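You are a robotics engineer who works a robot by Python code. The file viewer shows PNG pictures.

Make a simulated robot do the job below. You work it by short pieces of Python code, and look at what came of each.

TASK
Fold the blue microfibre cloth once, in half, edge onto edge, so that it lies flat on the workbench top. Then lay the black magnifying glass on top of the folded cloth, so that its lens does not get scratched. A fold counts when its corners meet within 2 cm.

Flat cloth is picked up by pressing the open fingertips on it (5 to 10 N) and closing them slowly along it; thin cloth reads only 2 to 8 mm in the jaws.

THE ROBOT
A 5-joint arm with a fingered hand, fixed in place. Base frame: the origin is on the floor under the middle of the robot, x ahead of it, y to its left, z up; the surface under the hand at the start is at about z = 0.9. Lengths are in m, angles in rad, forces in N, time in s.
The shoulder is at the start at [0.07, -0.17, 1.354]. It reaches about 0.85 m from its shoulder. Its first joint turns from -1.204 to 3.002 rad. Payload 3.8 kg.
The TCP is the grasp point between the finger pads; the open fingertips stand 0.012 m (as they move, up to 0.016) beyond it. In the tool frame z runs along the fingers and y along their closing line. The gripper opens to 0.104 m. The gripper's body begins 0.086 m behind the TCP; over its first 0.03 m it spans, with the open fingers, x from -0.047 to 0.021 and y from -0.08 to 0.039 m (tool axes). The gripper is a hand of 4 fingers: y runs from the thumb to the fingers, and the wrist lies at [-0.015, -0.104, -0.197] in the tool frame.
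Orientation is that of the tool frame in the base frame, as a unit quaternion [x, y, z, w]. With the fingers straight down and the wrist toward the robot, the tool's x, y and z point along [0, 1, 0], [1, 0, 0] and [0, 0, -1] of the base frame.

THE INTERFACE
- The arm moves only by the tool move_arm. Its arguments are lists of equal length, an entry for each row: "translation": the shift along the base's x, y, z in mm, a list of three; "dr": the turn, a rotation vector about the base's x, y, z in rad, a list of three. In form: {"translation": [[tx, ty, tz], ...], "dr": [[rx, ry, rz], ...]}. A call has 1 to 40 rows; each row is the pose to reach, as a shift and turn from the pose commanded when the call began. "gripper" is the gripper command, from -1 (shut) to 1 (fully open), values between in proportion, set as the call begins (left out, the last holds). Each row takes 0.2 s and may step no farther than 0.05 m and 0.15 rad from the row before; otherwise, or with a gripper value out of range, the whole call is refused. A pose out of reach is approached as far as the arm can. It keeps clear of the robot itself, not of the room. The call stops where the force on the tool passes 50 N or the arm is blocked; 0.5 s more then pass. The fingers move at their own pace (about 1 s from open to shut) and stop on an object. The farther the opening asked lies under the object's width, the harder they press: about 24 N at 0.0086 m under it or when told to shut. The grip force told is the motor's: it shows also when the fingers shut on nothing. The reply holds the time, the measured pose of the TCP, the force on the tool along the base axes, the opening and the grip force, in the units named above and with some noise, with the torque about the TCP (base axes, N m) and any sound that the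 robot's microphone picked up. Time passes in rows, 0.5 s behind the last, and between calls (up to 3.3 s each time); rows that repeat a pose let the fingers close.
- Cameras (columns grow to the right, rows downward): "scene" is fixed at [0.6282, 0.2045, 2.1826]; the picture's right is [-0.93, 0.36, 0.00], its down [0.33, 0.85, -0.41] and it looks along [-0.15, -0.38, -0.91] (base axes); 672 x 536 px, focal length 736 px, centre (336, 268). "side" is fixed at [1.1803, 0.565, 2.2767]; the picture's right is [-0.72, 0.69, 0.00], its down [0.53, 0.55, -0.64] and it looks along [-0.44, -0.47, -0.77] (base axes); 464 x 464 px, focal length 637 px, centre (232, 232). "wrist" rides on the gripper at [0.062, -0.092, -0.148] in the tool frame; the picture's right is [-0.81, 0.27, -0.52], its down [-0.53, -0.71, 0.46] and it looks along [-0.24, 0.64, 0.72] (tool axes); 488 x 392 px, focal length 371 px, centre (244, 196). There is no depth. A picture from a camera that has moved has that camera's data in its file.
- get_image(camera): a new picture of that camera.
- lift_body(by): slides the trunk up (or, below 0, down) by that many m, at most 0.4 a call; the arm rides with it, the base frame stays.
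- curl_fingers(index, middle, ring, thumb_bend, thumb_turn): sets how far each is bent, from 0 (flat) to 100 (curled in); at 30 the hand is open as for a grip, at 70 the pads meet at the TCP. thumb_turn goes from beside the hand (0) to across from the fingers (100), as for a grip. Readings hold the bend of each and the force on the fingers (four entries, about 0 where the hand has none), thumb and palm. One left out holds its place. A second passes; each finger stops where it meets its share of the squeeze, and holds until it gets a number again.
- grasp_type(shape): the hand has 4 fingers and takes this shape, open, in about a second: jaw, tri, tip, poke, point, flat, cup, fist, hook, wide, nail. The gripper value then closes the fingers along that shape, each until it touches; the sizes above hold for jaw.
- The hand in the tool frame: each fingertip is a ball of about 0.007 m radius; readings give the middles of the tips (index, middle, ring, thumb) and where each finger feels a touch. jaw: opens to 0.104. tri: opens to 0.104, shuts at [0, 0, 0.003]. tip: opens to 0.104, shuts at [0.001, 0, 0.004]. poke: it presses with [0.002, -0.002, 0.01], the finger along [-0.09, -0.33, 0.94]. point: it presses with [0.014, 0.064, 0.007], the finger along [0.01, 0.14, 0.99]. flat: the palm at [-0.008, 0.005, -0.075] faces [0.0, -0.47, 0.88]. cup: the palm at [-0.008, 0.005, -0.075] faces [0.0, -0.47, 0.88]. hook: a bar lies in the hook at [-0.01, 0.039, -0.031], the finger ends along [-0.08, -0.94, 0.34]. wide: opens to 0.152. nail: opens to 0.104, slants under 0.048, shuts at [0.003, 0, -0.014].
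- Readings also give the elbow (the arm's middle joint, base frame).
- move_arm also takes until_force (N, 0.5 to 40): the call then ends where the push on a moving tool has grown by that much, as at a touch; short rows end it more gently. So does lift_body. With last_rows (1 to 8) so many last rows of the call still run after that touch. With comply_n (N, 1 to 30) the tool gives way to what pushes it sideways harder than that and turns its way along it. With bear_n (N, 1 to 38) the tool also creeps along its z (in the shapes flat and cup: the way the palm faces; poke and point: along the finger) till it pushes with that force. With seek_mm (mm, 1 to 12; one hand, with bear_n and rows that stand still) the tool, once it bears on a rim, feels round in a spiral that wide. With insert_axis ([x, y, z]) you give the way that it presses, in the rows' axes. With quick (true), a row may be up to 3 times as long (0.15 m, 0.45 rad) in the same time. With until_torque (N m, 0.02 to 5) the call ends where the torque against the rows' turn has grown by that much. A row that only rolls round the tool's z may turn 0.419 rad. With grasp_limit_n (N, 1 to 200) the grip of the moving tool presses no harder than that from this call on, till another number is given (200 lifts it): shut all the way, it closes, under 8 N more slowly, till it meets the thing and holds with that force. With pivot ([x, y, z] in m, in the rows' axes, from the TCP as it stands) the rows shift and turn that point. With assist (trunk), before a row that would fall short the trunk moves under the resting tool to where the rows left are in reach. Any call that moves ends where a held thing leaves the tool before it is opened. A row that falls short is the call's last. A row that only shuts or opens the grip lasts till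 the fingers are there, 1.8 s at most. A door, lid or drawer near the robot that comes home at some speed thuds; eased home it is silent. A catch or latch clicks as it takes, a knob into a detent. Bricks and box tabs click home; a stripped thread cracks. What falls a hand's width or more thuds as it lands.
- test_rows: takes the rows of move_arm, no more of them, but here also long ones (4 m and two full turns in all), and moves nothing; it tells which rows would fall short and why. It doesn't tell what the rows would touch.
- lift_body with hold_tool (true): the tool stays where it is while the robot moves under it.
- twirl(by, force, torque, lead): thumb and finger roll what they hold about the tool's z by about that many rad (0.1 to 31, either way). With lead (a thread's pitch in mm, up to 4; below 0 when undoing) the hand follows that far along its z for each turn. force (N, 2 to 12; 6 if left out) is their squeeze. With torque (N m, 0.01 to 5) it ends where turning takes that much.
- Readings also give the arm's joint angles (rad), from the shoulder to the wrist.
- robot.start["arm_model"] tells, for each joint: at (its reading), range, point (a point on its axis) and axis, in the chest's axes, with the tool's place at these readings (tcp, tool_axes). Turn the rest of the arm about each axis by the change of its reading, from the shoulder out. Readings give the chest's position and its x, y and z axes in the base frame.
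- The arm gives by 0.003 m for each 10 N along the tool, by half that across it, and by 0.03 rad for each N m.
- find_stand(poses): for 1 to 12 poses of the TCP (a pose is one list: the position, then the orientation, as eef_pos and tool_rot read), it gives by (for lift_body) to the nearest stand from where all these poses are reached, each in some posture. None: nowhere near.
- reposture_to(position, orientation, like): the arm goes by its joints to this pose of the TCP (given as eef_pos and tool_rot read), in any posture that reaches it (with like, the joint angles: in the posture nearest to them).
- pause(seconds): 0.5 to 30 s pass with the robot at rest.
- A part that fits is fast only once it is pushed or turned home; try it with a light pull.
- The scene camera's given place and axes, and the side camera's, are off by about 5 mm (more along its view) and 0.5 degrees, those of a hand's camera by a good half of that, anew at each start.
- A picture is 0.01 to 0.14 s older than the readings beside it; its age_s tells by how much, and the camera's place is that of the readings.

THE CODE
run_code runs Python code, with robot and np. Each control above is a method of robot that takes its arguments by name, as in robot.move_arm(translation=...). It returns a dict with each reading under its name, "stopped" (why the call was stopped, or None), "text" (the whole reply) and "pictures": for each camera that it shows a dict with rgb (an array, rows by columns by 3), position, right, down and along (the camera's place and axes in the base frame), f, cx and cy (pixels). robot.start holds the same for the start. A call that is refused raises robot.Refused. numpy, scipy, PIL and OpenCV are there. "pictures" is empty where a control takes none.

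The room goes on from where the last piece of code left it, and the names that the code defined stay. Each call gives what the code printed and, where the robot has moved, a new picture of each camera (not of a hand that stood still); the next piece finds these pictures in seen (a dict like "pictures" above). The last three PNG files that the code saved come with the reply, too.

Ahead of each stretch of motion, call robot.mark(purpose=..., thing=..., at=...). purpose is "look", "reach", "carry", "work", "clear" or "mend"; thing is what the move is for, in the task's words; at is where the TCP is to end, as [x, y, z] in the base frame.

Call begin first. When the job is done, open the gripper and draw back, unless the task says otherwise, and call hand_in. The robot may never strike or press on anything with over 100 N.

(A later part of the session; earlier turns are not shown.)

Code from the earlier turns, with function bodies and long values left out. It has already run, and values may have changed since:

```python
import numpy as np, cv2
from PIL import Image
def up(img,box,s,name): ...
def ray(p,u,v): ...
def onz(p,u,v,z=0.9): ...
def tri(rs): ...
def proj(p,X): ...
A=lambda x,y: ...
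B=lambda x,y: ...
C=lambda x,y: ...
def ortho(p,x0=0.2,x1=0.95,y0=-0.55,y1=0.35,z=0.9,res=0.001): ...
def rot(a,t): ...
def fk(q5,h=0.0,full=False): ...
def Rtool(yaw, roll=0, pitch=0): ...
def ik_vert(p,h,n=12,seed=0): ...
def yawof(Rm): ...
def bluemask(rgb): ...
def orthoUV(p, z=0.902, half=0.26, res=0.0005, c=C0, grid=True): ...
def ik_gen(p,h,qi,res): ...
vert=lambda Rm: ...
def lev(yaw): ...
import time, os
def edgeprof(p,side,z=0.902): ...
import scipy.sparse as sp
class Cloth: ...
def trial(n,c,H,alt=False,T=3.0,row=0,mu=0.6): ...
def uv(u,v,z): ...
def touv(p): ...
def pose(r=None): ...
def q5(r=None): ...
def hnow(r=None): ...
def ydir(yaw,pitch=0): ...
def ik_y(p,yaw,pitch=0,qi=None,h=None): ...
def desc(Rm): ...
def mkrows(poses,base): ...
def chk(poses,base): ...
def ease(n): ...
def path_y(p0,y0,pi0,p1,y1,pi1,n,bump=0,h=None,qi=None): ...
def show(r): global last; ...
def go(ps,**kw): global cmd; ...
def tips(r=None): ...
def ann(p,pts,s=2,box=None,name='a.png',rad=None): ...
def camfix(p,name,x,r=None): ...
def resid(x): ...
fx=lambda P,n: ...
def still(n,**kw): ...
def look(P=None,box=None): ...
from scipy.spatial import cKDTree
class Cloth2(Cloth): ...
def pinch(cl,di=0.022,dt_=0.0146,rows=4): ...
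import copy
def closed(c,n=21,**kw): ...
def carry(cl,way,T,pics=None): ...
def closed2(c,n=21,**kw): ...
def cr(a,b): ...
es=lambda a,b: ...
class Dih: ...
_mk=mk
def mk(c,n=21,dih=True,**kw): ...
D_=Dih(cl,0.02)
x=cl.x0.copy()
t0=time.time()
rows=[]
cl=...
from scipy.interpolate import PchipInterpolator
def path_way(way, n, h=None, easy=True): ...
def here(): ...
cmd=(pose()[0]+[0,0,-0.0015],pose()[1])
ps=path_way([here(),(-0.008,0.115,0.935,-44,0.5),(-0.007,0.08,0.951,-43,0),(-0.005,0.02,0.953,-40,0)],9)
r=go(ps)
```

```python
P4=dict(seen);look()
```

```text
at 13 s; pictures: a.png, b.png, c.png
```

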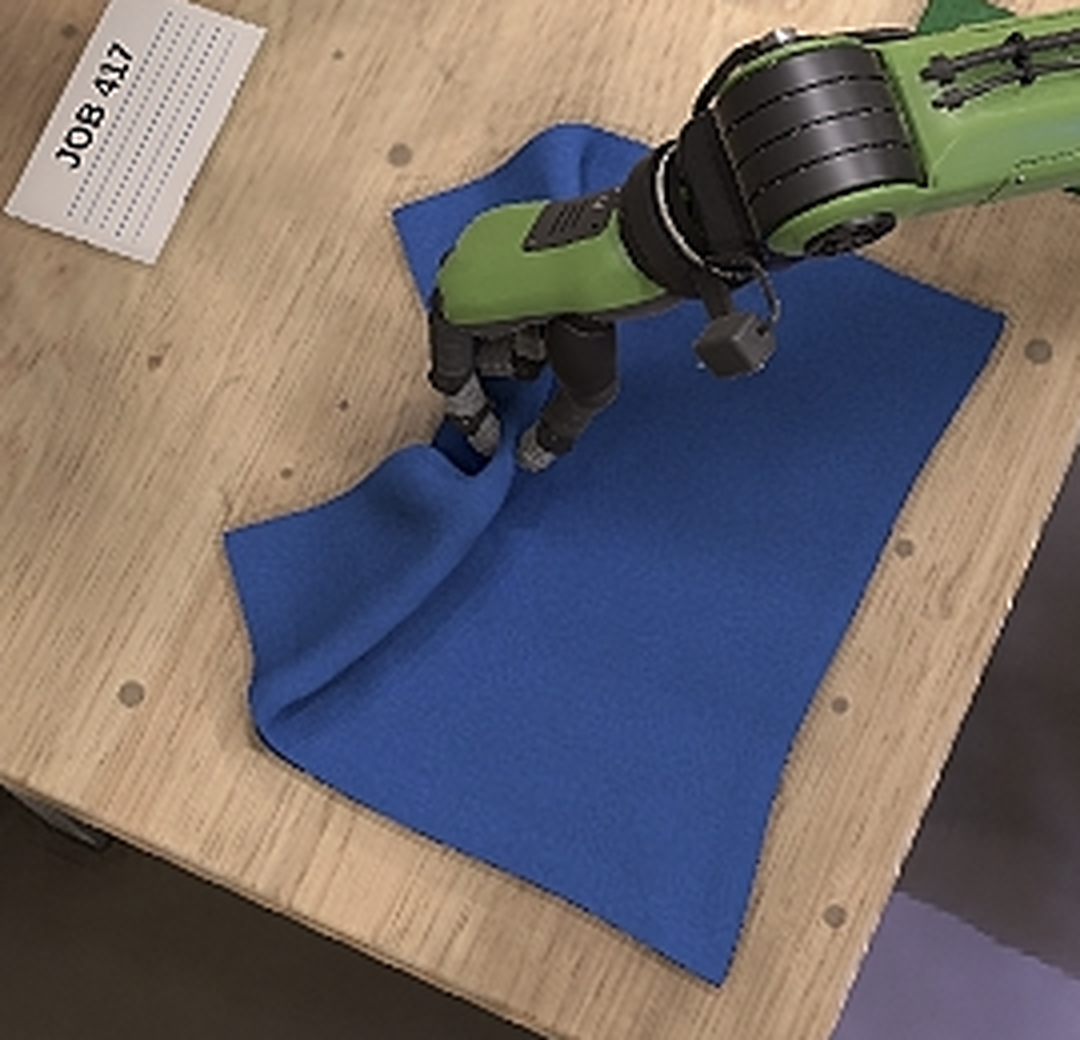

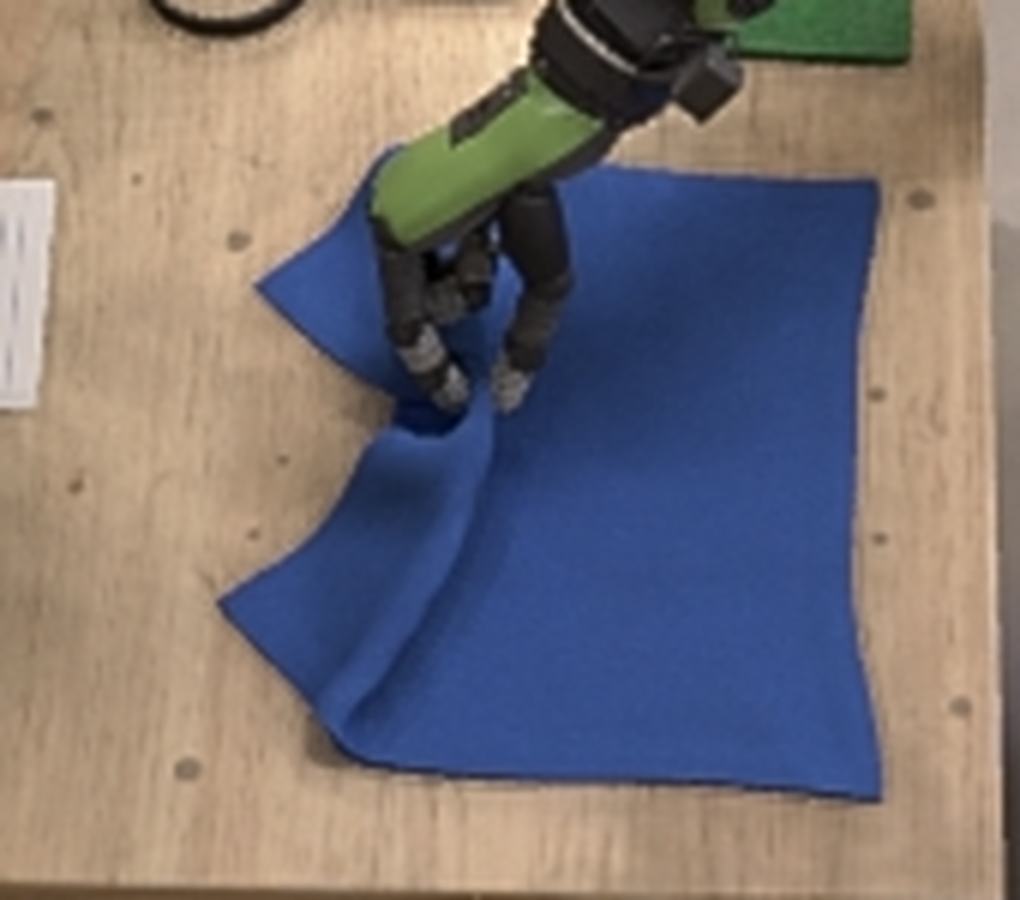

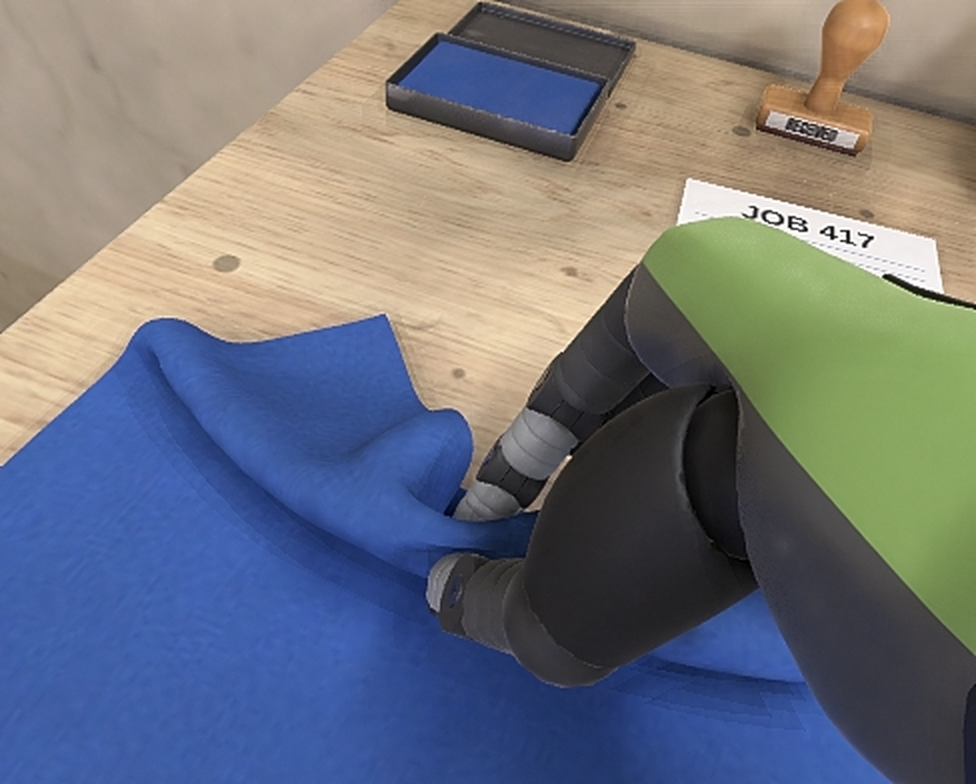

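```python
a4=lambda x,y:(130+x/4,250+y/4); b6=lambda x,y:(105+x/6,215+y/6)
def T3(P,a=None,b=None,c=None):
    rs=[]
    if a: rs.append(ray(fx(P,'scene'),*a4(*a)))
    if b: rs.append(ray(fx(P,'side'),*b6(*b)))
    if c: rs.append(ray(fx(P,'wrist'),*C(*c)))
    X,e=tri(rs); return touv(X),e
print('F',T3(P4,(223,534),(217,603),(386,314)));print('R',T3(P4,(391,212),(254,287)))
print('side crest L',T3(P4,(250,700),(325,722),(158,320)));print('bump',T3(P4,(405,447),(375,440),(455,410)))
print('L',T3(P4,(722,988),(881,801)),'N',T3(P4,(1006,317),(878,181)))
Image.fromarray(orthoUV(fx(P4,'scene'),0.915,0.22,0.0005)).save('b.png')
# model frame: X=-v (+shift), Y=u ; far edge of the model starts at X=-0.16 (v=0.16)
def mid(c,**kw):
    cl=closed(c,**kw); carry(cl,[(0,0,0),(0.013,0,0.023),(0.048,0,0.039),(0.108,0,0.041)],1.6);p=cl.x[cl.ids].copy();cl.run(0.3,cl.ids,lambda t:p);return cl
t0=time.time();r=[];M={}
for c in(0.014,0.018,0.022,0.027):
  for mu in(0.6,):
    cl=mid(c,mu=mu);M[c,mu]=cl;hx=cl.x[cl.ids].mean(0);side=cl.x[::21];k=np.argmax(side[:,2])
    print(c,mu,'corner rel hold',cl.x[0]-hx*[1,1,0],cl.x[20]-hx*[1,1,0],'side crest',side[k]-hx*[1,1,0],'far',cl.x[-11,0]-hx[0],time.time()-t0);r.append(cl.draw(320))
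Image.fromarray(np.hstack(r)).save('a.png')
```

```text
F (array([0.0734, 0.125 , 0.9047]), [0.0004, 0.0005, 0.0003])
R (array([-0.0929,  0.1269,  0.9035]), [0.0001, 0.0001])
side crest L (array([0.1367, 0.0737, 0.9191]), [0.0028, 0.0021, 0.0008])
bump (array([0.0172, 0.0595, 0.9471]), [0.0024, 0.0015, 0.0012])
L (array([ 0.1595, -0.1548,  0.9006]), [0.0008, 0.0008]) N (array([-0.1599, -0.1526,  0.9037]), [0.0001, 0.0001])
0.014 0.6 corner rel hold [-0.0836 -0.1126 -0.    ] [-0.0831  0.1128  0.    ] side crest [-0.0033 -0.1591  0.014 ] far 0.1606412946285627 6.107244491577148
0.018 0.6 corner rel hold [-0.1033 -0.0949 -0.    ] [-0.0795  0.1213 -0.    ] side crest [-0.0442 -0.1566  0.0295] far 0.16083454881975123 12.436177968978882
0.022 0.6 corner rel hold [-0.1002 -0.1015  0.    ] [-0.1066  0.0947 -0.    ] side crest [-0.0531 -0.1511  0.0369] far 0.1612041139607991 19.39745783805847
0.027 0.6 corner rel hold [-0.0632 -0.1357  0.    ] [-0.0584  0.1341  0.0006] side crest [ 0.0292 -0.1556  0.0066] far 0.254438208112474 26.14909839630127
at 13 s; pictures: b.png, a.png
```

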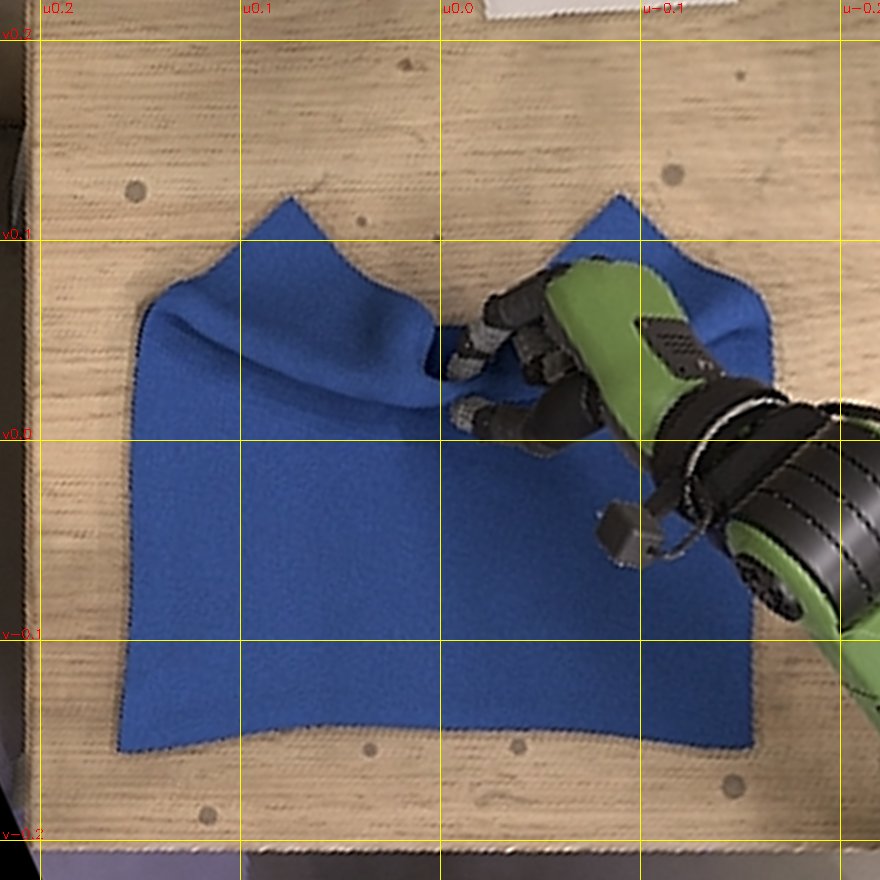

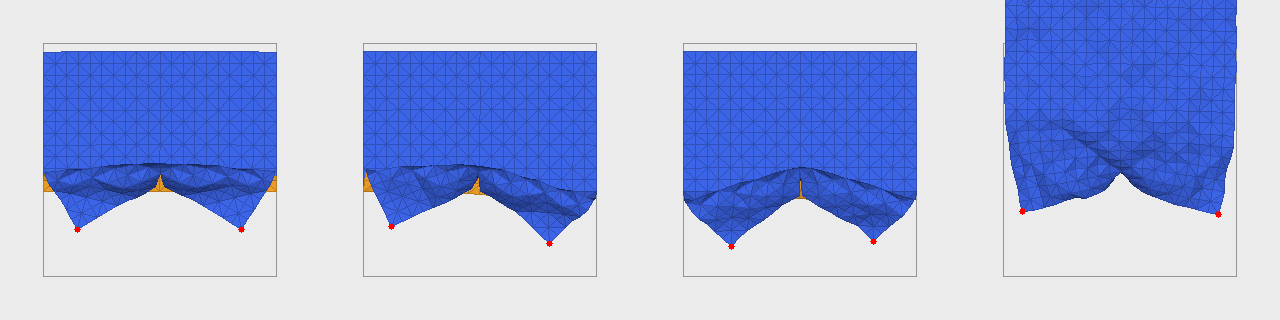

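```python
import multiprocessing as mp, pickle, threading
def _mm(s,x):
    if s.c%2==0:
        H=s.H;x1,x2,x3,x4=x[H[:,0]],x[H[:,1]],x[H[:,2]],x[H[:,3]];E=x4-x3;l=np.sqrt(es(E,E))
        a,b,c,d=x1-x3,x1-x4,x2-x3,x2-x4;N1=cr(a,b);N2=cr(d,c);th=np.arctan2(es(cr(N1,N2),E)/l,es(N1,N2))
        g=s.k*th;N1*=(g/es(N1,N1))[:,None];N2*=(g/es(N2,N2))[:,None];En=E/l[:,None]
        s.f=-(s.S@np.vstack([l[:,None]*N1,l[:,None]*N2,es(b,En)[:,None]*N1+es(d,En)[:,None]*N2,-es(a,En)[:,None]*N1-es(c,En)[:,None]*N2]))
    s.c+=1;return s.f
Dih.__matmul__=_mm
def bg(fn,args,tag):
    # two forked workers, results to files
    os.makedirs('sim',exist_ok=True)
    def work(k):
        for i in range(k,len(args),2):
            try: o=fn(*args[i])
            except Exception as e: o=repr(e)
            pickle.dump(o,open(f'sim/{tag}_{i}.tmp','wb'));os.rename(f'sim/{tag}_{i}.tmp',f'sim/{tag}_{i}.pk')
    pr=[mp.get_context('fork').Process(target=work,args=(k,)) for k in range(2)]
    for p in pr:p.start()
    return pr
def res(tag,n,wait=100):
    t=time.time()
    while time.time()-t<wait and not all(os.path.exists(f'sim/{tag}_{i}.pk') for i in range(n)): time.sleep(1)
    return [pickle.load(open(f'sim/{tag}_{i}.pk','rb')) if os.path.exists(f'sim/{tag}_{i}.pk') else None for i in range(n)]
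def fitrun(c,sh,mu):
    cl=closed(c,mu=mu,shear=sh);xa=cl.x.copy();carry(cl,[(0,0,0),(0.013,0,0.023),(0.048,0,0.039),(0.108,0,0.041)],1.6);p=cl.x[cl.ids].copy();cl.run(0.3,cl.ids,lambda t:p)
    return xa,cl.x.copy(),cl.draw(200)
G=[(c,sh,mu) for c in(0.012,0.016,0.02) for sh in(1,0.15,0.04) for mu in(0.3,0.7)]
pr=bg(fitrun,G,'fit');o=res('fit',len(G),110);print(sum(x is not None for x in o))
```

```text
18
at 13 s; pictures: none, as the robot has not moved
```

```python
o=res('fit',len(G),100);x0_=mk(0.02).x0
for g,(xa,x,im) in zip(G,o):
    hx=x[[31,73]].mean(0)*[1,1,0];side=x[::21];k=np.argmax(side[:,2]);d=xa-x0_
    print(g,'pinch: cornerdx %.0f in %.0f far %.0f/%.0f'%(-d[0,0]*1e3,d[0,1]*1e3,-d[-21,0]*1e3,-d[-11,0]*1e3),'| corner',np.round((x[0]-hx)[:2],3),np.round((x[20]-hx)[:2],3),'crest',np.round(side[k]-hx,3))
print('obs pinch: cornerdx 14 in 7 far 16/18 | corner -0.107, 0.083; crest -0.056,0.15,0.018')
Image.fromarray(np.vstack([np.hstack([q[2] for q in o[i*6:i*6+6]]) for i in range(3)])).save('a.png')
```

```text
(0.012, 1, 0.3) pinch: cornerdx 12 in 12 far 13/13 | corner [-0.085 -0.113] [-0.084  0.113] crest [-0.005 -0.159  0.015]
(0.012, 1, 0.7) pinch: cornerdx 11 in 11 far 11/11 | corner [-0.084 -0.115] [-0.083  0.116] crest [-0.004 -0.159  0.014]
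(0.012, 0.15, 0.3) pinch: cornerdx 11 in 10 far 11/10 | corner [-0.106 -0.086] [-0.106  0.086] crest [-0.047 -0.151  0.026]
(0.012, 0.15, 0.7) pinch: cornerdx 7 in 8 far 6/6 | corner [-0.106 -0.09 ] [-0.106  0.09 ] crest [-0.044 -0.152  0.023]
(0.012, 0.04, 0.3) pinch: cornerdx 7 in 9 far 6/6 | corner [-0.106 -0.085] [-0.106  0.085] crest [-0.043 -0.15   0.021]
(0.012, 0.04, 0.7) pinch: cornerdx 1 in 6 far 0/4 | corner [-0.106 -0.091] [-0.106  0.091] crest [-0.04  -0.151  0.02 ]
(0.016, 1, 0.3) pinch: cornerdx 13 in 10 far 13/13 | corner [-0.083 -0.114] [-0.081  0.115] crest [-0.017 -0.155  0.012]
(0.016, 1, 0.7) pinch: cornerdx 11 in 10 far 11/11 | corner [-0.095 -0.102] [-0.095  0.102] crest [-0.026 -0.158  0.026]
(0.016, 0.15, 0.3) pinch: cornerdx 11 in 9 far 10/10 | corner [-0.11  -0.082] [-0.11   0.082] crest [-0.053 -0.151  0.022]
(0.016, 0.15, 0.7) pinch: cornerdx 7 in 8 far 6/6 | corner [-0.113 -0.086] [-0.113  0.086] crest [-0.051 -0.152  0.021]
(0.016, 0.04, 0.3) pinch: cornerdx 6 in 8 far 6/6 | corner [-0.116 -0.082] [-0.116  0.082] crest [-0.053 -0.151  0.015]
(0.016, 0.04, 0.7) pinch: cornerdx 1 in 6 far 0/4 | corner [-0.113 -0.085] [-0.113  0.085] crest [-0.049 -0.152  0.014]
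(0.02, 1, 0.3) pinch: cornerdx 13 in 9 far 12/12 | corner [-0.085 -0.117] [-0.085  0.117] crest [-0.025 -0.156  0.031]
(0.02, 1, 0.7) pinch: cornerdx 11 in 9 far 11/11 | corner [-0.091 -0.111] [-0.091  0.111] crest [-0.038 -0.154  0.035]
(0.02, 0.15, 0.3) pinch: cornerdx 10 in 9 far 10/9 | corner [-0.113 -0.087] [-0.113  0.087] crest [-0.065 -0.144  0.024]
(0.02, 0.15, 0.7) pinch: cornerdx 7 in 8 far 6/6 | corner [-0.114 -0.086] [-0.114  0.086] crest [-0.064 -0.144  0.02 ]
(0.02, 0.04, 0.3) pinch: cornerdx 6 in 8 far 6/5 | corner [-0.118 -0.085] [-0.118  0.085] crest [-0.066 -0.142  0.015]
(0.02, 0.04, 0.7) pinch: cornerdx 1 in 6 far 0/4 | corner [-0.116 -0.087] [-0.116  0.087] crest [-0.062 -0.143  0.014]
obs pinch: cornerdx 14 in 7 far 16/18 | corner -0.107, 0.083; crest -0.056,0.15,0.018
at 13 s; pictures: a.png
```

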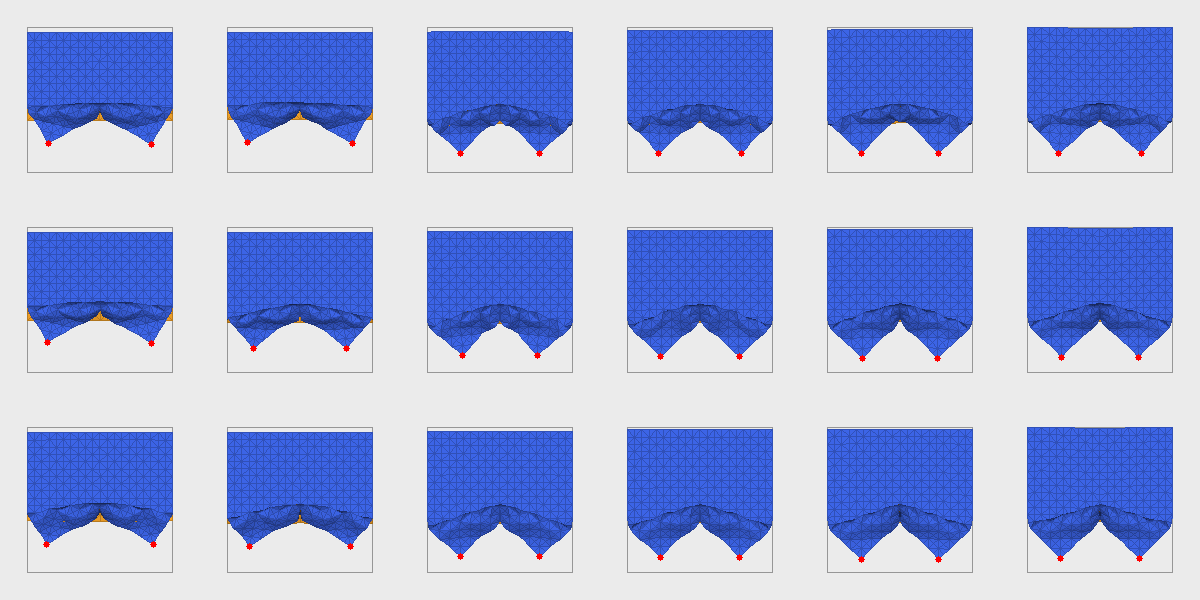

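```python
def draw(s,sz=240,span=0.42):
    im=np.full((sz,sz,3),235,np.uint8);P=lambda x:np.c_[sz/2-x[:,1]*sz/span,sz/2+x[:,0]*sz/span]   # front edge at the bottom, like the ortho pictures
    X=s.x[s.T];nn=np.cross(X[:,1]-X[:,0],X[:,2]-X[:,0]);nn/=np.linalg.norm(nn,axis=1)[:,None];Ld=np.array([0.4,0.3,0.87])
    for i in np.argsort(X[:,:,2].mean(1)-1e-3*s.x0[s.T][:,:,0].mean(1)):
        b=0.3+0.7*max(0,nn[i]@Ld*np.sign(nn[i,2]));col=(np.array([60,100,230]) if nn[i,2]>0 else np.array([240,160,40]))*b
        cv2.fillConvexPoly(im,(P(X[i])*16).astype(np.int32),col.tolist(),shift=4)
    n=s.n;ring=np.r_[np.arange(n),np.arange(1,n)*n+n-1,n*n-1-np.arange(1,n),np.arange(n-2,-1,-1)*n]
    cv2.polylines(im,[(P(s.x[ring])*16).astype(np.int32)],True,(0,0,0),1,cv2.LINE_AA,4)
    for p in P(s.x[[0,n-1]]): cv2.circle(im,(int(p[0]),int(p[1])),3,(255,0,0),-1)
    return im
Cloth.draw=draw
def midstate(c,sh,mu,muc):
    Cloth2.muc=muc;cl=closed(c,mu=mu,shear=sh);cl.muc=muc
    carry(cl,[(0,0,0),(0.013,0,0.023),(0.048,0,0.039),(0.108,0,0.041)],1.6);p=cl.x[cl.ids].copy();cl.run(0.3,cl.ids,lambda t:p);return cl
PS=[(0.016,0.2,0.35,0.35),(0.018,0.15,0.5,0.5),(0.014,0.15,0.35,0.7),(0.019,0.25,0.3,0.3)]
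pr=bg(midstate,PS,'mid');MS=res('mid',4)
def corner_to(cl,side,H=0.05,T=2.0,pics=None,k=1,out=0.0):
    n=cl.n;j=(n-1-k) if side>0 else k;cl.ids=[k*n+j];p=cl.x[cl.ids[0]].copy();tg=cl.x[(n-1-k)*n+j]+[0,0,0.008];d=tg-p
    carry(cl,[p,p+d*0.12+[0,0,H*0.8],p+d*0.4+[0,side*out,H],p+d*0.8+[0,side*out,H*0.8],tg],T,pics);q=cl.x[cl.ids].copy();cl.run(0.2,cl.ids,lambda t:q);cl.run(0.6)
def scen(i,adv):
    cl=copy.deepcopy(MS[i]);r=[cl.draw(200)]
    carry(cl,[(0,0,0),(adv*0.6,0,0),(adv,0,-0.03)],0.6+adv*8);r.append(cl.draw(200));cl.run(0.7);r.append(cl.draw(200));s1=cl.x.copy()
    corner_to(cl,1);r.append(cl.draw(200));s2=cl.x.copy();corner_to(cl,-1);r.append(cl.draw(200))
    return np.hstack(r),cl.err(),s1,s2,cl.x.copy()
G=[(i,adv) for adv in(0.01,0.125) for i in range(4)]
pr=bg(scen,G,'sc1');o=res('sc1',len(G),95)
for g,x in zip(G,o): print(g,x and x[1])
if all(o): Image.fromarray(np.vstack([x[0] for x in o])).save('a.png')
```

```text
Process ForkProcess-3:
Traceback (most recent call last):
  File "code25", line 18, in work
    pickle.dump(o,open(f'sim/{tag}_{i}.tmp','wb'));os.rename(f'sim/{tag}_{i}.tmp',f'sim/{tag}_{i}.pk')
    ~~~~~~~~~~~^^^^^^^^^^^^^^^^^^^^^^^^^^^^^^^^^^^
_pickle.PicklingError: Can't pickle <class 'Cloth2'>: attribute lookup Cloth2 on builtins failed
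Process ForkProcess-4:
Traceback (most recent call last):
  File "code25", line 18, in work
    pickle.dump(o,open(f'sim/{tag}_{i}.tmp','wb'));os.rename(f'sim/{tag}_{i}.tmp',f'sim/{tag}_{i}.pk')
    ~~~~~~~~~~~^^^^^^^^^^^^^^^^^^^^^^^^^^^^^^^^^^^
_pickle.PicklingError: Can't pickle <class 'Cloth2'>: attribute lookup Cloth2 on builtins failed
(0, 0.01) t
(1, 0.01) t
(2, 0.01) t
(3, 0.01) t
(0, 0.125) t
(1, 0.125) t
(2, 0.125) t
(3, 0.125) t
Traceback (most recent call last):
  File "code27", line 29, in <module>
    if all(o): Image.fromarray(np.vstack([x[0] for x in o])).save('a.png')
               ~~~~~~~~~~~~~~~^^^^^^^^^^^^^^^^^^^^^^^^^^^^^^
TypeError: Cannot handle this data type: (1, 1), <U1
at 13 s; pictures: none, as the robot has not moved
```

```python
pr=bg(lambda *a:midstate(*a).x,PS,'mid2');xs=res('mid2',4)
def fromx(i,x):
    c,sh,mu,muc=PS[i];cl=mk(c,mu=mu,shear=sh);cl.muc=muc;cl.x=x.copy();cl.ids=[31,73];return cl
MS=[fromx(i,x) for i,x in enumerate(xs)]
for cl in MS: hx=cl.x[cl.ids].mean(0)*[1,1,0];print(cl.x[0]-hx)
pr=bg(scen,G,'sc2');o=res('sc2',len(G),100)
for g,x in zip(G,o): print(g,x and x[1])
if all(o): Image.fromarray(np.vstack([x[0] for x in o])).save('a.png')
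```

```text
[-0.1086 -0.0834  0.    ]
[-0.1137 -0.084   0.    ]
[-0.1081 -0.0823 -0.    ]
[-0.1068 -0.0923 -0.    ]
(0, 0.01) [0.01  0.023]
(1, 0.01) [0.007 0.017]
(2, 0.01) [0.011 0.027]
(3, 0.01) [0.004 0.005]
(0, 0.125) [0.031 0.062]
(1, 0.125) [0.013 0.029]
(2, 0.125) [0.005 0.004]
(3, 0.125) [0.026 0.038]
at 13 s; pictures: a.png
```

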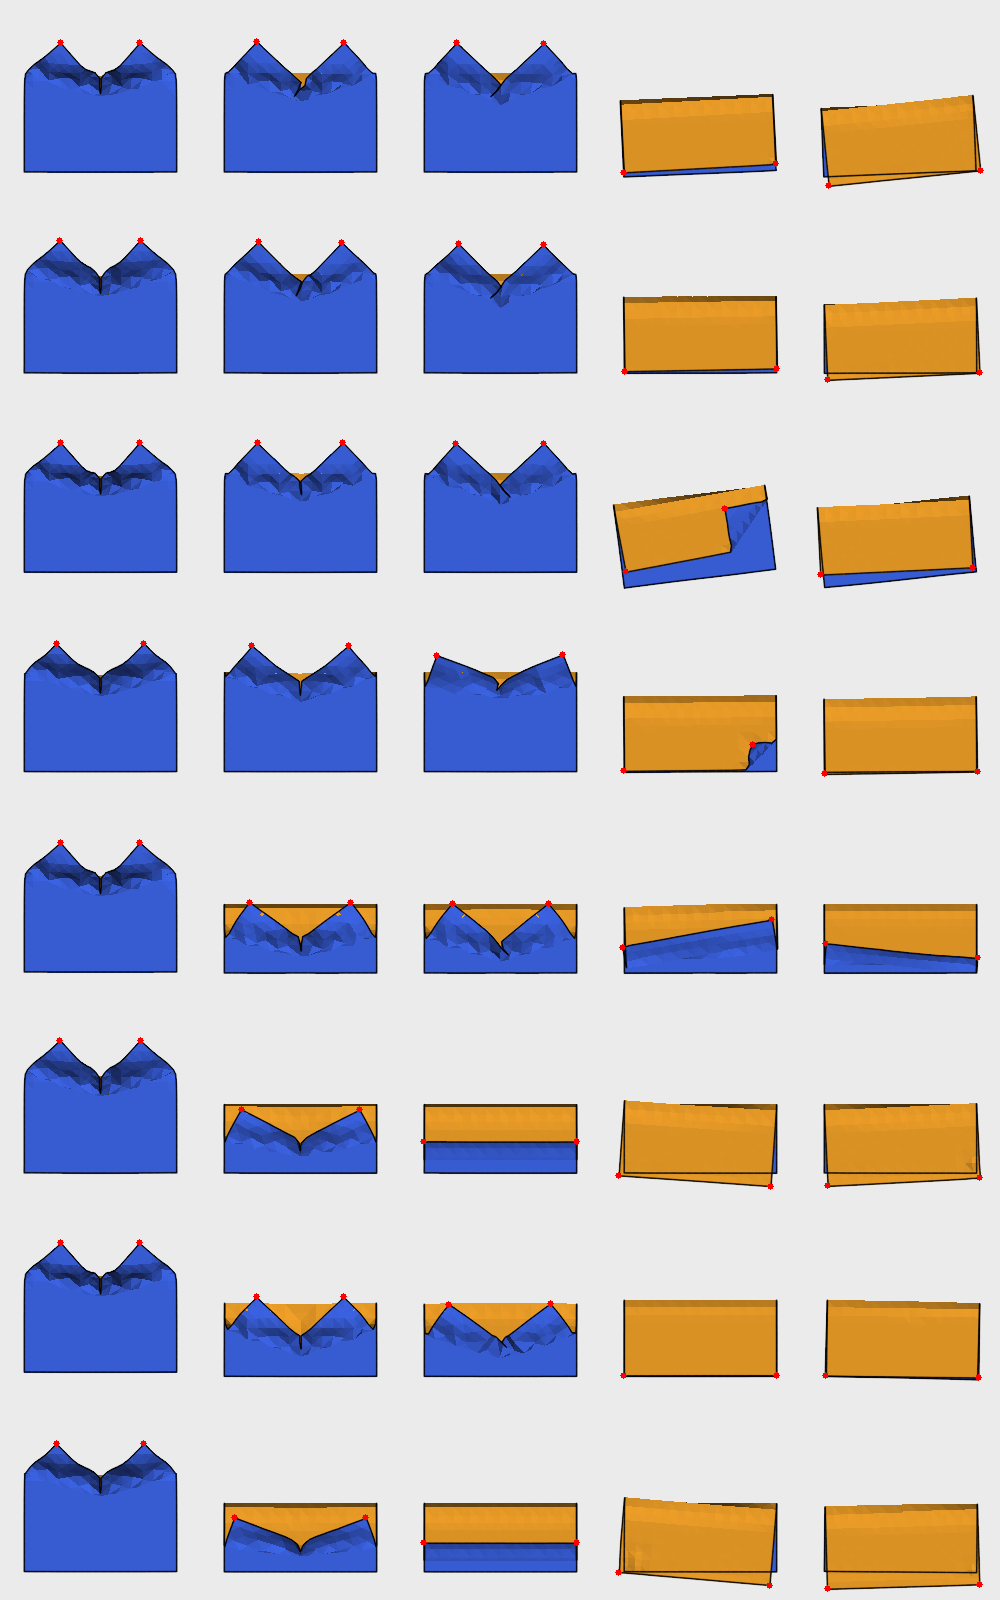

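```python
class Cloth3(Cloth2):
    def broad(s):
        if not hasattr(s,'mem'): s.mem={};s.G=None;s.c0=s.x0[s.T].mean(1)
        old=(s.key,s.sl) if s.G is not None else None
        X=s.x[s.T];cen=X.mean(1);h=s.l.min()
        pr=cKDTree(s.x).sparse_distance_matrix(cKDTree(cen),h*0.85,output_type='ndarray');i,j=pr['i'],pr['j']
        d=s.x0[i]-s.c0[j];k=es(d,d)>(h*1.6)**2;i,j=i[k],j[k];s.G=None
        if len(i)==0:return
        a=X[j,0];e1=X[j,1]-a;e2=X[j,2]-a;d=s.x[i]-a;n=cr(e1,e2);n2=es(n,n)+1e-20
        b1=es(cr(d,e2),n)/n2;b2=es(cr(e1,d),n)/n2;n/=np.sqrt(n2)[:,None];ds=es(d,n)
        k=(b1>-.15)&(b2>-.15)&(b1+b2<1.15)&(abs(ds)<s.th+0.003)
        if not k.any():return
        i,j,b1,b2,n,ds=i[k],j[k],b1[k],b2[k],n[k],ds[k];m=len(i);s.N=n*np.sign(ds)[:,None]
        s.G=sp.csr_matrix((np.c_[np.ones(m),b1+b2-1,-b1,-b2].ravel(),np.c_[i,s.T[j]].ravel(),np.arange(0,4*m+1,4)),(m,s.n**2));s.Gt=s.G.T.tocsr()
        s.key=i*10000+j;s.sl=np.zeros((m,3))
        if old is not None:
            _,a_,b_=np.intersect1d(s.key,old[0],return_indices=True);s.sl[a_]=old[1][b_]
    def run(s,T,ids=None,path=None,damp=4.):
        dt=s.dt;N=int(T/dt)
        for it in range(N):
            if it%16==0:s.broad()
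            d=s.D@s.x;l=np.sqrt(es(d,d));d/=l[:,None];dv=es(s.D@s.v,d)
            f=-(s.Dt@(d*(s.ke*(l-s.l+dt*0.3*dv))[:,None]))-s.Q@s.x
            if s.G is not None:
                w=s.G@s.v;wn=es(w,s.N);pen=s.th-es(s.G@s.x,s.N);fn=np.maximum(0,4*pen-0.01*wn)*(pen>0)
                w-=wn[:,None]*s.N;s.sl+=w*dt;ft=3*s.sl+0.006*w;sc_=np.minimum(1,s.muc*fn/(np.sqrt(es(ft,ft))+1e-12))[:,None];s.sl*=sc_
                f+=s.Gt@(s.N*fn[:,None]-ft*sc_)
            v=s.v*(1-damp*dt)+f*(dt/s.m);v[:,2]-=9.81*dt
            j=np.maximum(0,-(s.x[:,2]/dt+v[:,2]));v[:,2]+=j
            vt=np.hypot(v[:,0],v[:,1])+1e-12;v[:,:2]*=np.maximum(0,1-s.mu*j/vt)[:,None]
            if ids is not None: v[ids]=(path((it+1)/N)-s.x[ids])/dt
            s.v=v;s.x=s.x+v*dt
def fromx(i,x):
    c,sh,mu,muc=PS[i];cl=mk(c,mu=mu,shear=sh);cl.__class__=Cloth3;cl.muc=muc;cl.x=x.copy();cl.ids=[31,73];return cl
def rel(i):
    cl=fromx(i,xs[i]);carry(cl,[(0,0,0),(0.005,0,-0.02)],0.4);cl.run(0.8);return cl.x
pr=bg(rel,[(i,) for i in range(4)],'rel');xr=res('rel',4)
def scen(i,Hh,out):
    cl=fromx(i,xr[i]);r=[cl.draw(170)];corner_to(cl,-1,Hh,2.2,r,k=1,out=out);r=[cv2.resize(a,(170,170)) for a in r];r.append(cl.draw(170))
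    return np.hstack([r[k] for k in(2,3,4,5)]),cl.err(),cl.x.copy()
G=[(i,Hh,out) for Hh,out in((0.025,0),(0.05,0),(0.09,0),(0.05,0.04)) for i in range(4)]
pr=bg(scen,G,'sc3');o=res('sc3',len(G),100)
for g,x in zip(G,o): print(g,x and x[1])
if all(o): Image.fromarray(np.hstack([np.vstack([x[0] for x in o[:8]]),np.vstack([x[0] for x in o[8:]])])).save('a.png')
```

```text
(0, 0.025, 0) [0.006 0.005]
(1, 0.025, 0) [0.004 0.007]
(2, 0.025, 0) [0.034 0.171]
(3, 0.025, 0) [0.003 0.005]
(0, 0.05, 0) [0.007 0.009]
(1, 0.05, 0) [0.004 0.009]
(2, 0.05, 0) [0.04 0.18]
(3, 0.05, 0) [0.003 0.005]
(0, 0.09, 0) [0.005 0.007]
(1, 0.09, 0) [0.006 0.012]
(2, 0.09, 0) [0.038 0.178]
(3, 0.09, 0) [0.004 0.004]
(0, 0.05, 0.04) [0.059 0.279]
(1, 0.05, 0.04) [0.014 0.007]
(2, 0.05, 0.04) [0.063 0.243]
(3, 0.05, 0.04) [0.037 0.048]
at 13 s; pictures: a.png
```

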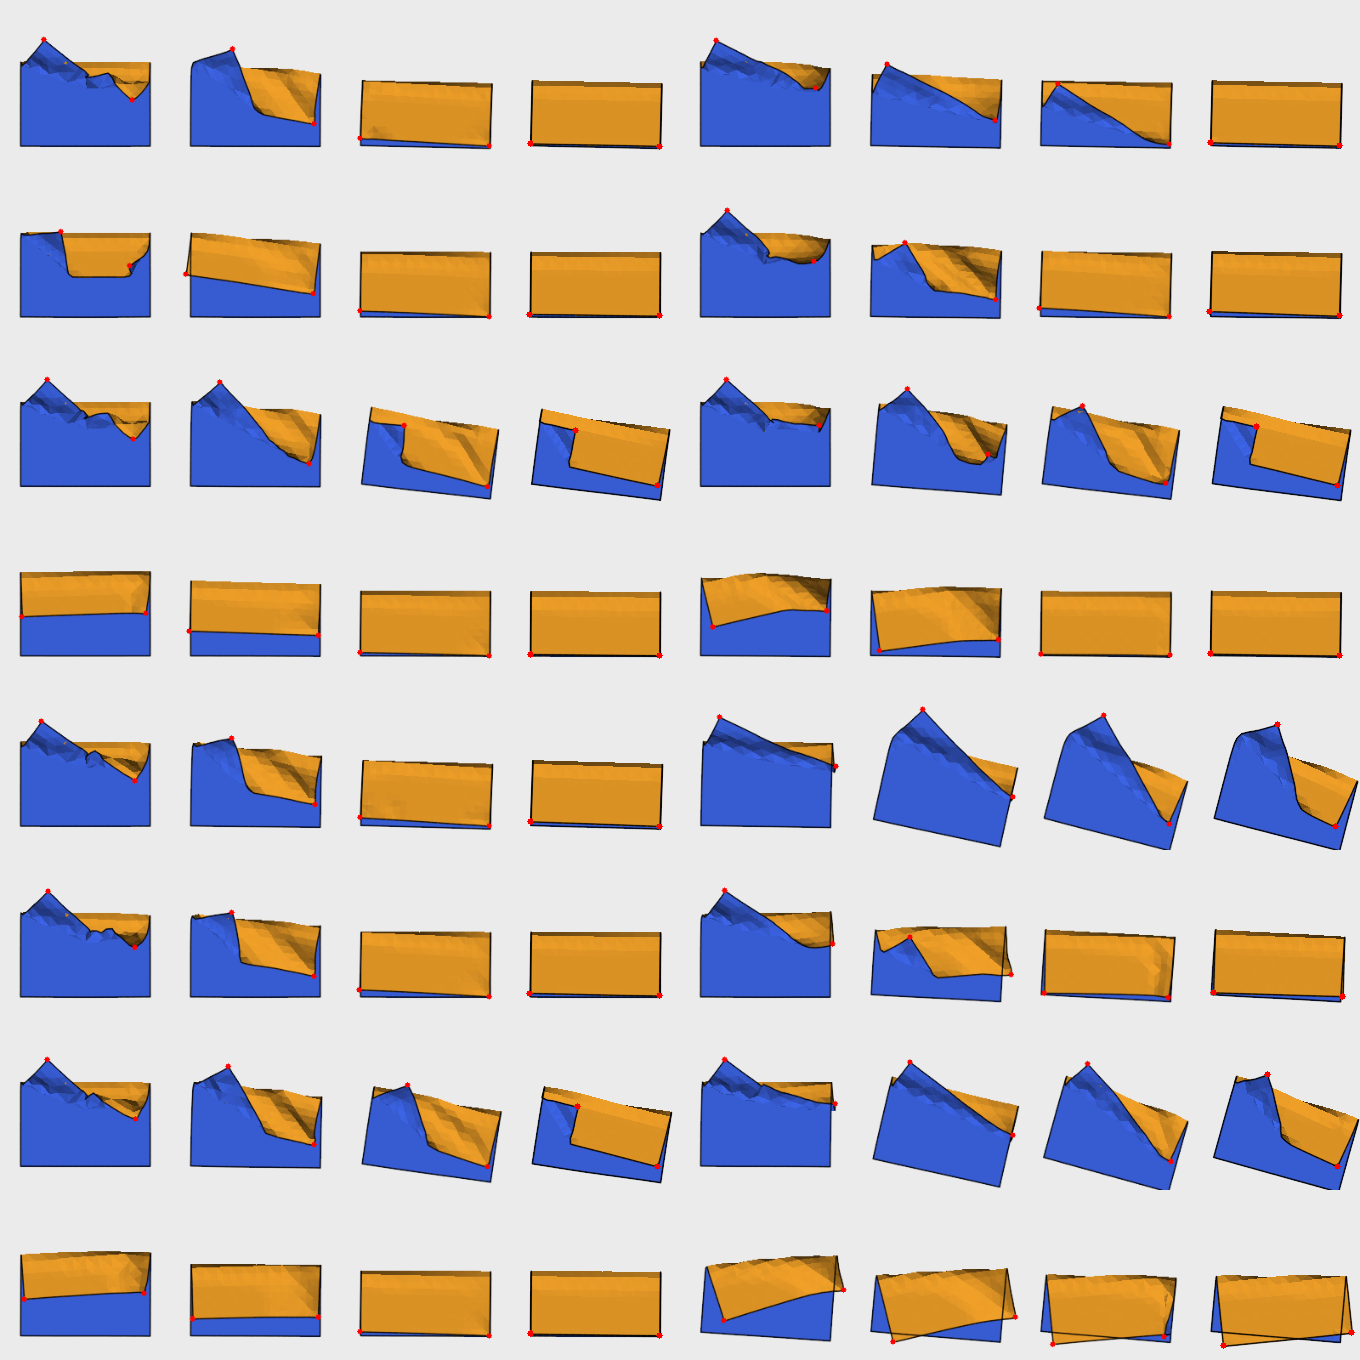

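```python
ps=path_way([here(),(-0.005,0.012,0.934,-40,0)],2)
r=go(ps)
robot.mark(purpose='reach',thing='blue microfibre cloth (right back corner)',at=uv(-0.094,0.102,0.912).tolist())
h0=here()
ps=[cmd]+path_way([h0,(-0.008,0.016,0.962,-40,0),(-0.04,0.055,0.975,-43,0),(-0.092,0.102,0.948,-45,0)],7)
print(desc(ps[-1][1]),chk(ps,cmd))
r=go(ps,gripper=-0.5);P5=dict(seen)
```

```text
t 13.3 stop None uvz [-0.0073  0.0107  0.9325] yaw -40.0 pitch -0.3 roll 28.1 F [0.2, 0.4, 0.2] T [-0.01, -0.01, 0.0] w 0.0114 ff 6.7 [0.1, 0.0, 0.0, 0.0, 0.0, 0.1] bend [70.0, 100.0, 100.0, 65.0, 100.0]
  tips uvz [[-0.0036, 0.0174, 0.9311], [-0.0429, 0.0124, 0.9806], [-0.0602, 0.012, 0.9785], [-0.0067, -0.0007, 0.9318]]
yaw -45.0 pitch 0.0 roll 12.9 (np.float64(0.02880418799655804), 0.06547363676863593)
t 16.1 stop None uvz [-0.0899  0.1039  0.9466] yaw -45.0 pitch -0.2 roll 12.9 F [0.1, -0.2, -0.2] T [-0.01, 0.02, -0.03] w 0.0271 ff 0.1 [0.1, 0.1, 0.1, 0.0, 0.0, 0.0] bend [59.0, 93.0, 95.0, 60.0, 100.0]
  tips uvz [[-0.0889, 0.1234, 0.9423], [-0.1087, 0.0996, 0.9906], [-0.1271, 0.0968, 0.9949], [-0.0891, 0.0836, 0.944]]
at 16 s; pictures: scene, wrist, side
```

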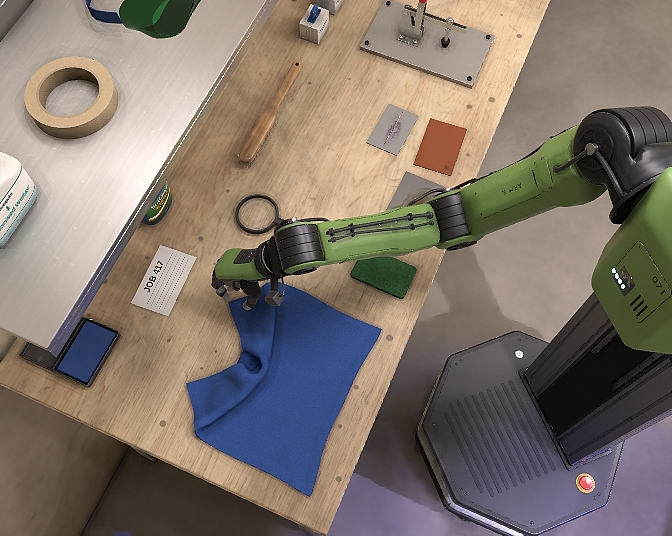

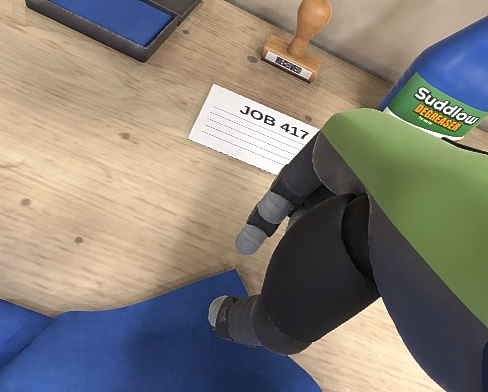

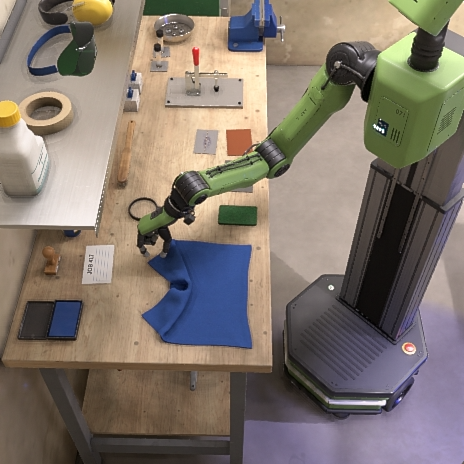

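```python
P5=dict(seen);look()
```

```text
at 16 s; pictures: a.png, b.png, c.png
```

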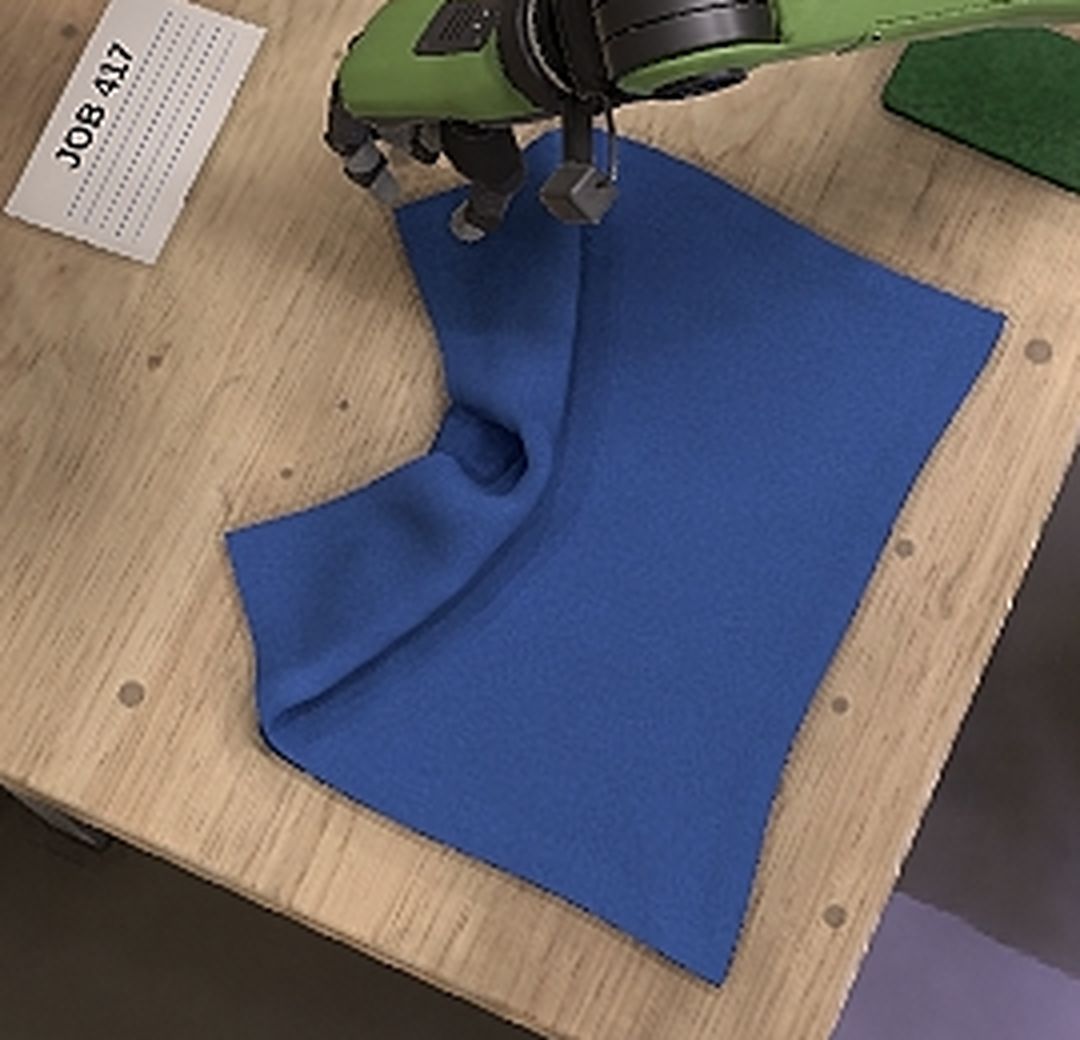

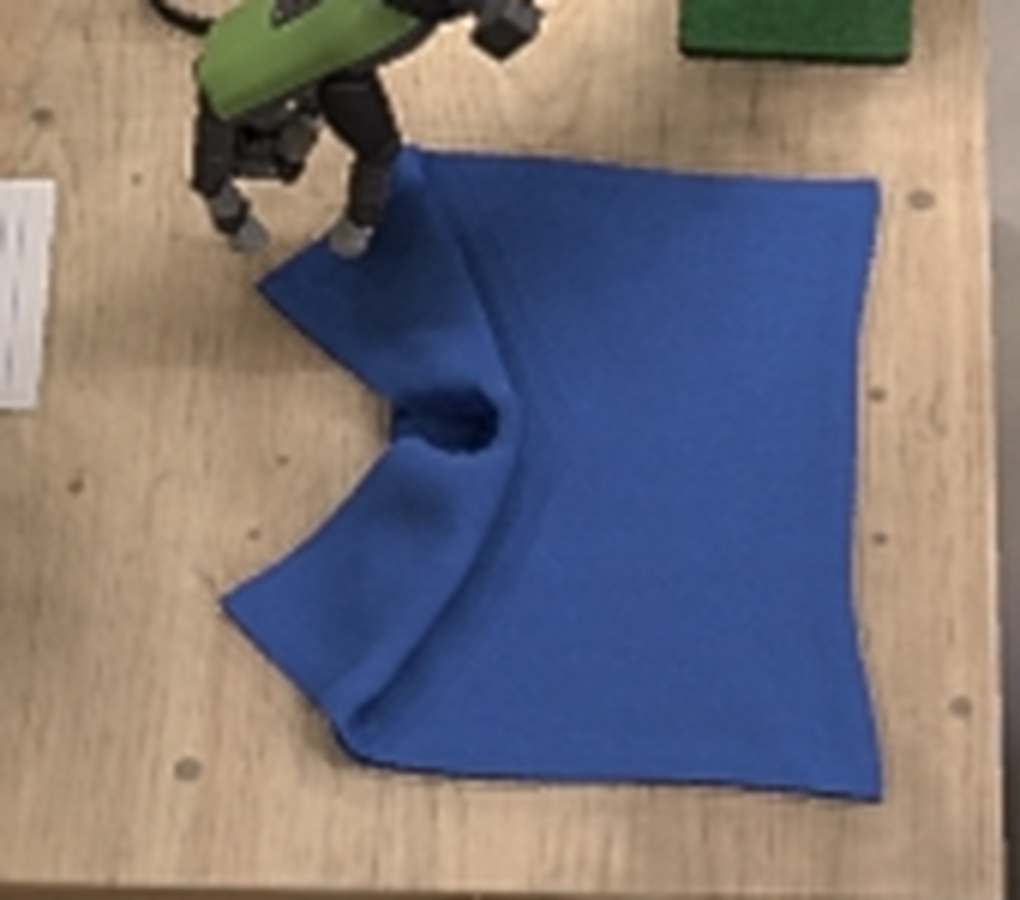

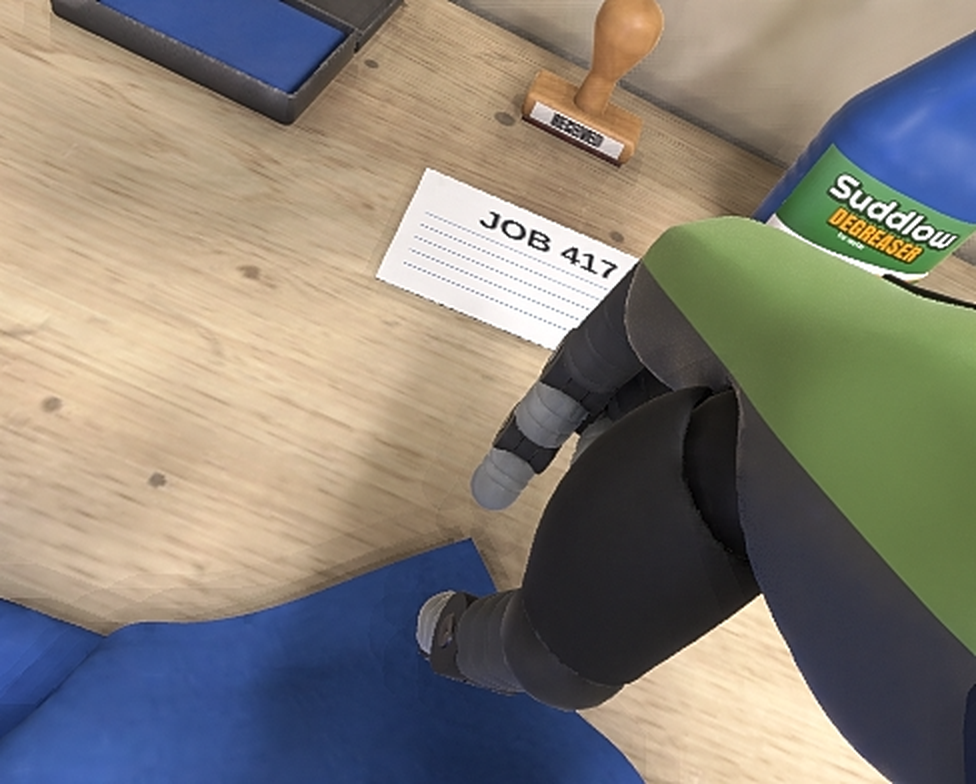

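```python
print(T3(P5,(395,210),(257,286),(471,537)))
off=cmd[0]-pose()[0]; print(touv(cmd[0])-touv(pose()[0]))
tgt=uv(-0.094,0.1005,0.905)+off*[1,1,0]
ps=[]
for t,z in zip((0.6,1,1,1),(0.936,0.925,0.918,0.911)):
    p=cmd[0]+(tgt-cmd[0])*t; p[2]=z
    q,Rm,e=ik_y(p,-45,2.0); ps.append((p,Rm))
r=go(ps,until_force=3,gripper=-0.57)
```

```text
(array([-0.0942,  0.1261,  0.9039]), [0.0005, 0.001, 0.0012])
[-0.0021 -0.0019  0.0014]
t 18.4 stop stopped in row 4: the force on the tool changed by as much as was asked; the commanded pose now lies on the row's line, as far along as the tool got uvz [-0.0956  0.0994  0.914 ] yaw -45.0 pitch 1.6 roll 15.8 F [-0.2, -0.4, -0.6] T [0.01, 0.02, -0.03] w 0.0195 ff 7.2 [0.0, 0.1, 0.0, 0.0, 0.0, 0.0] bend [70.0, 96.0, 98.0, 64.0, 100.0]
  tips uvz [[-0.0933, 0.1095, 0.9132], [-0.1169, 0.0939, 0.9605], [-0.1356, 0.0916, 0.9635], [-0.0949, 0.0907, 0.9129]]
at 18 s; pictures: scene, wrist, side
```

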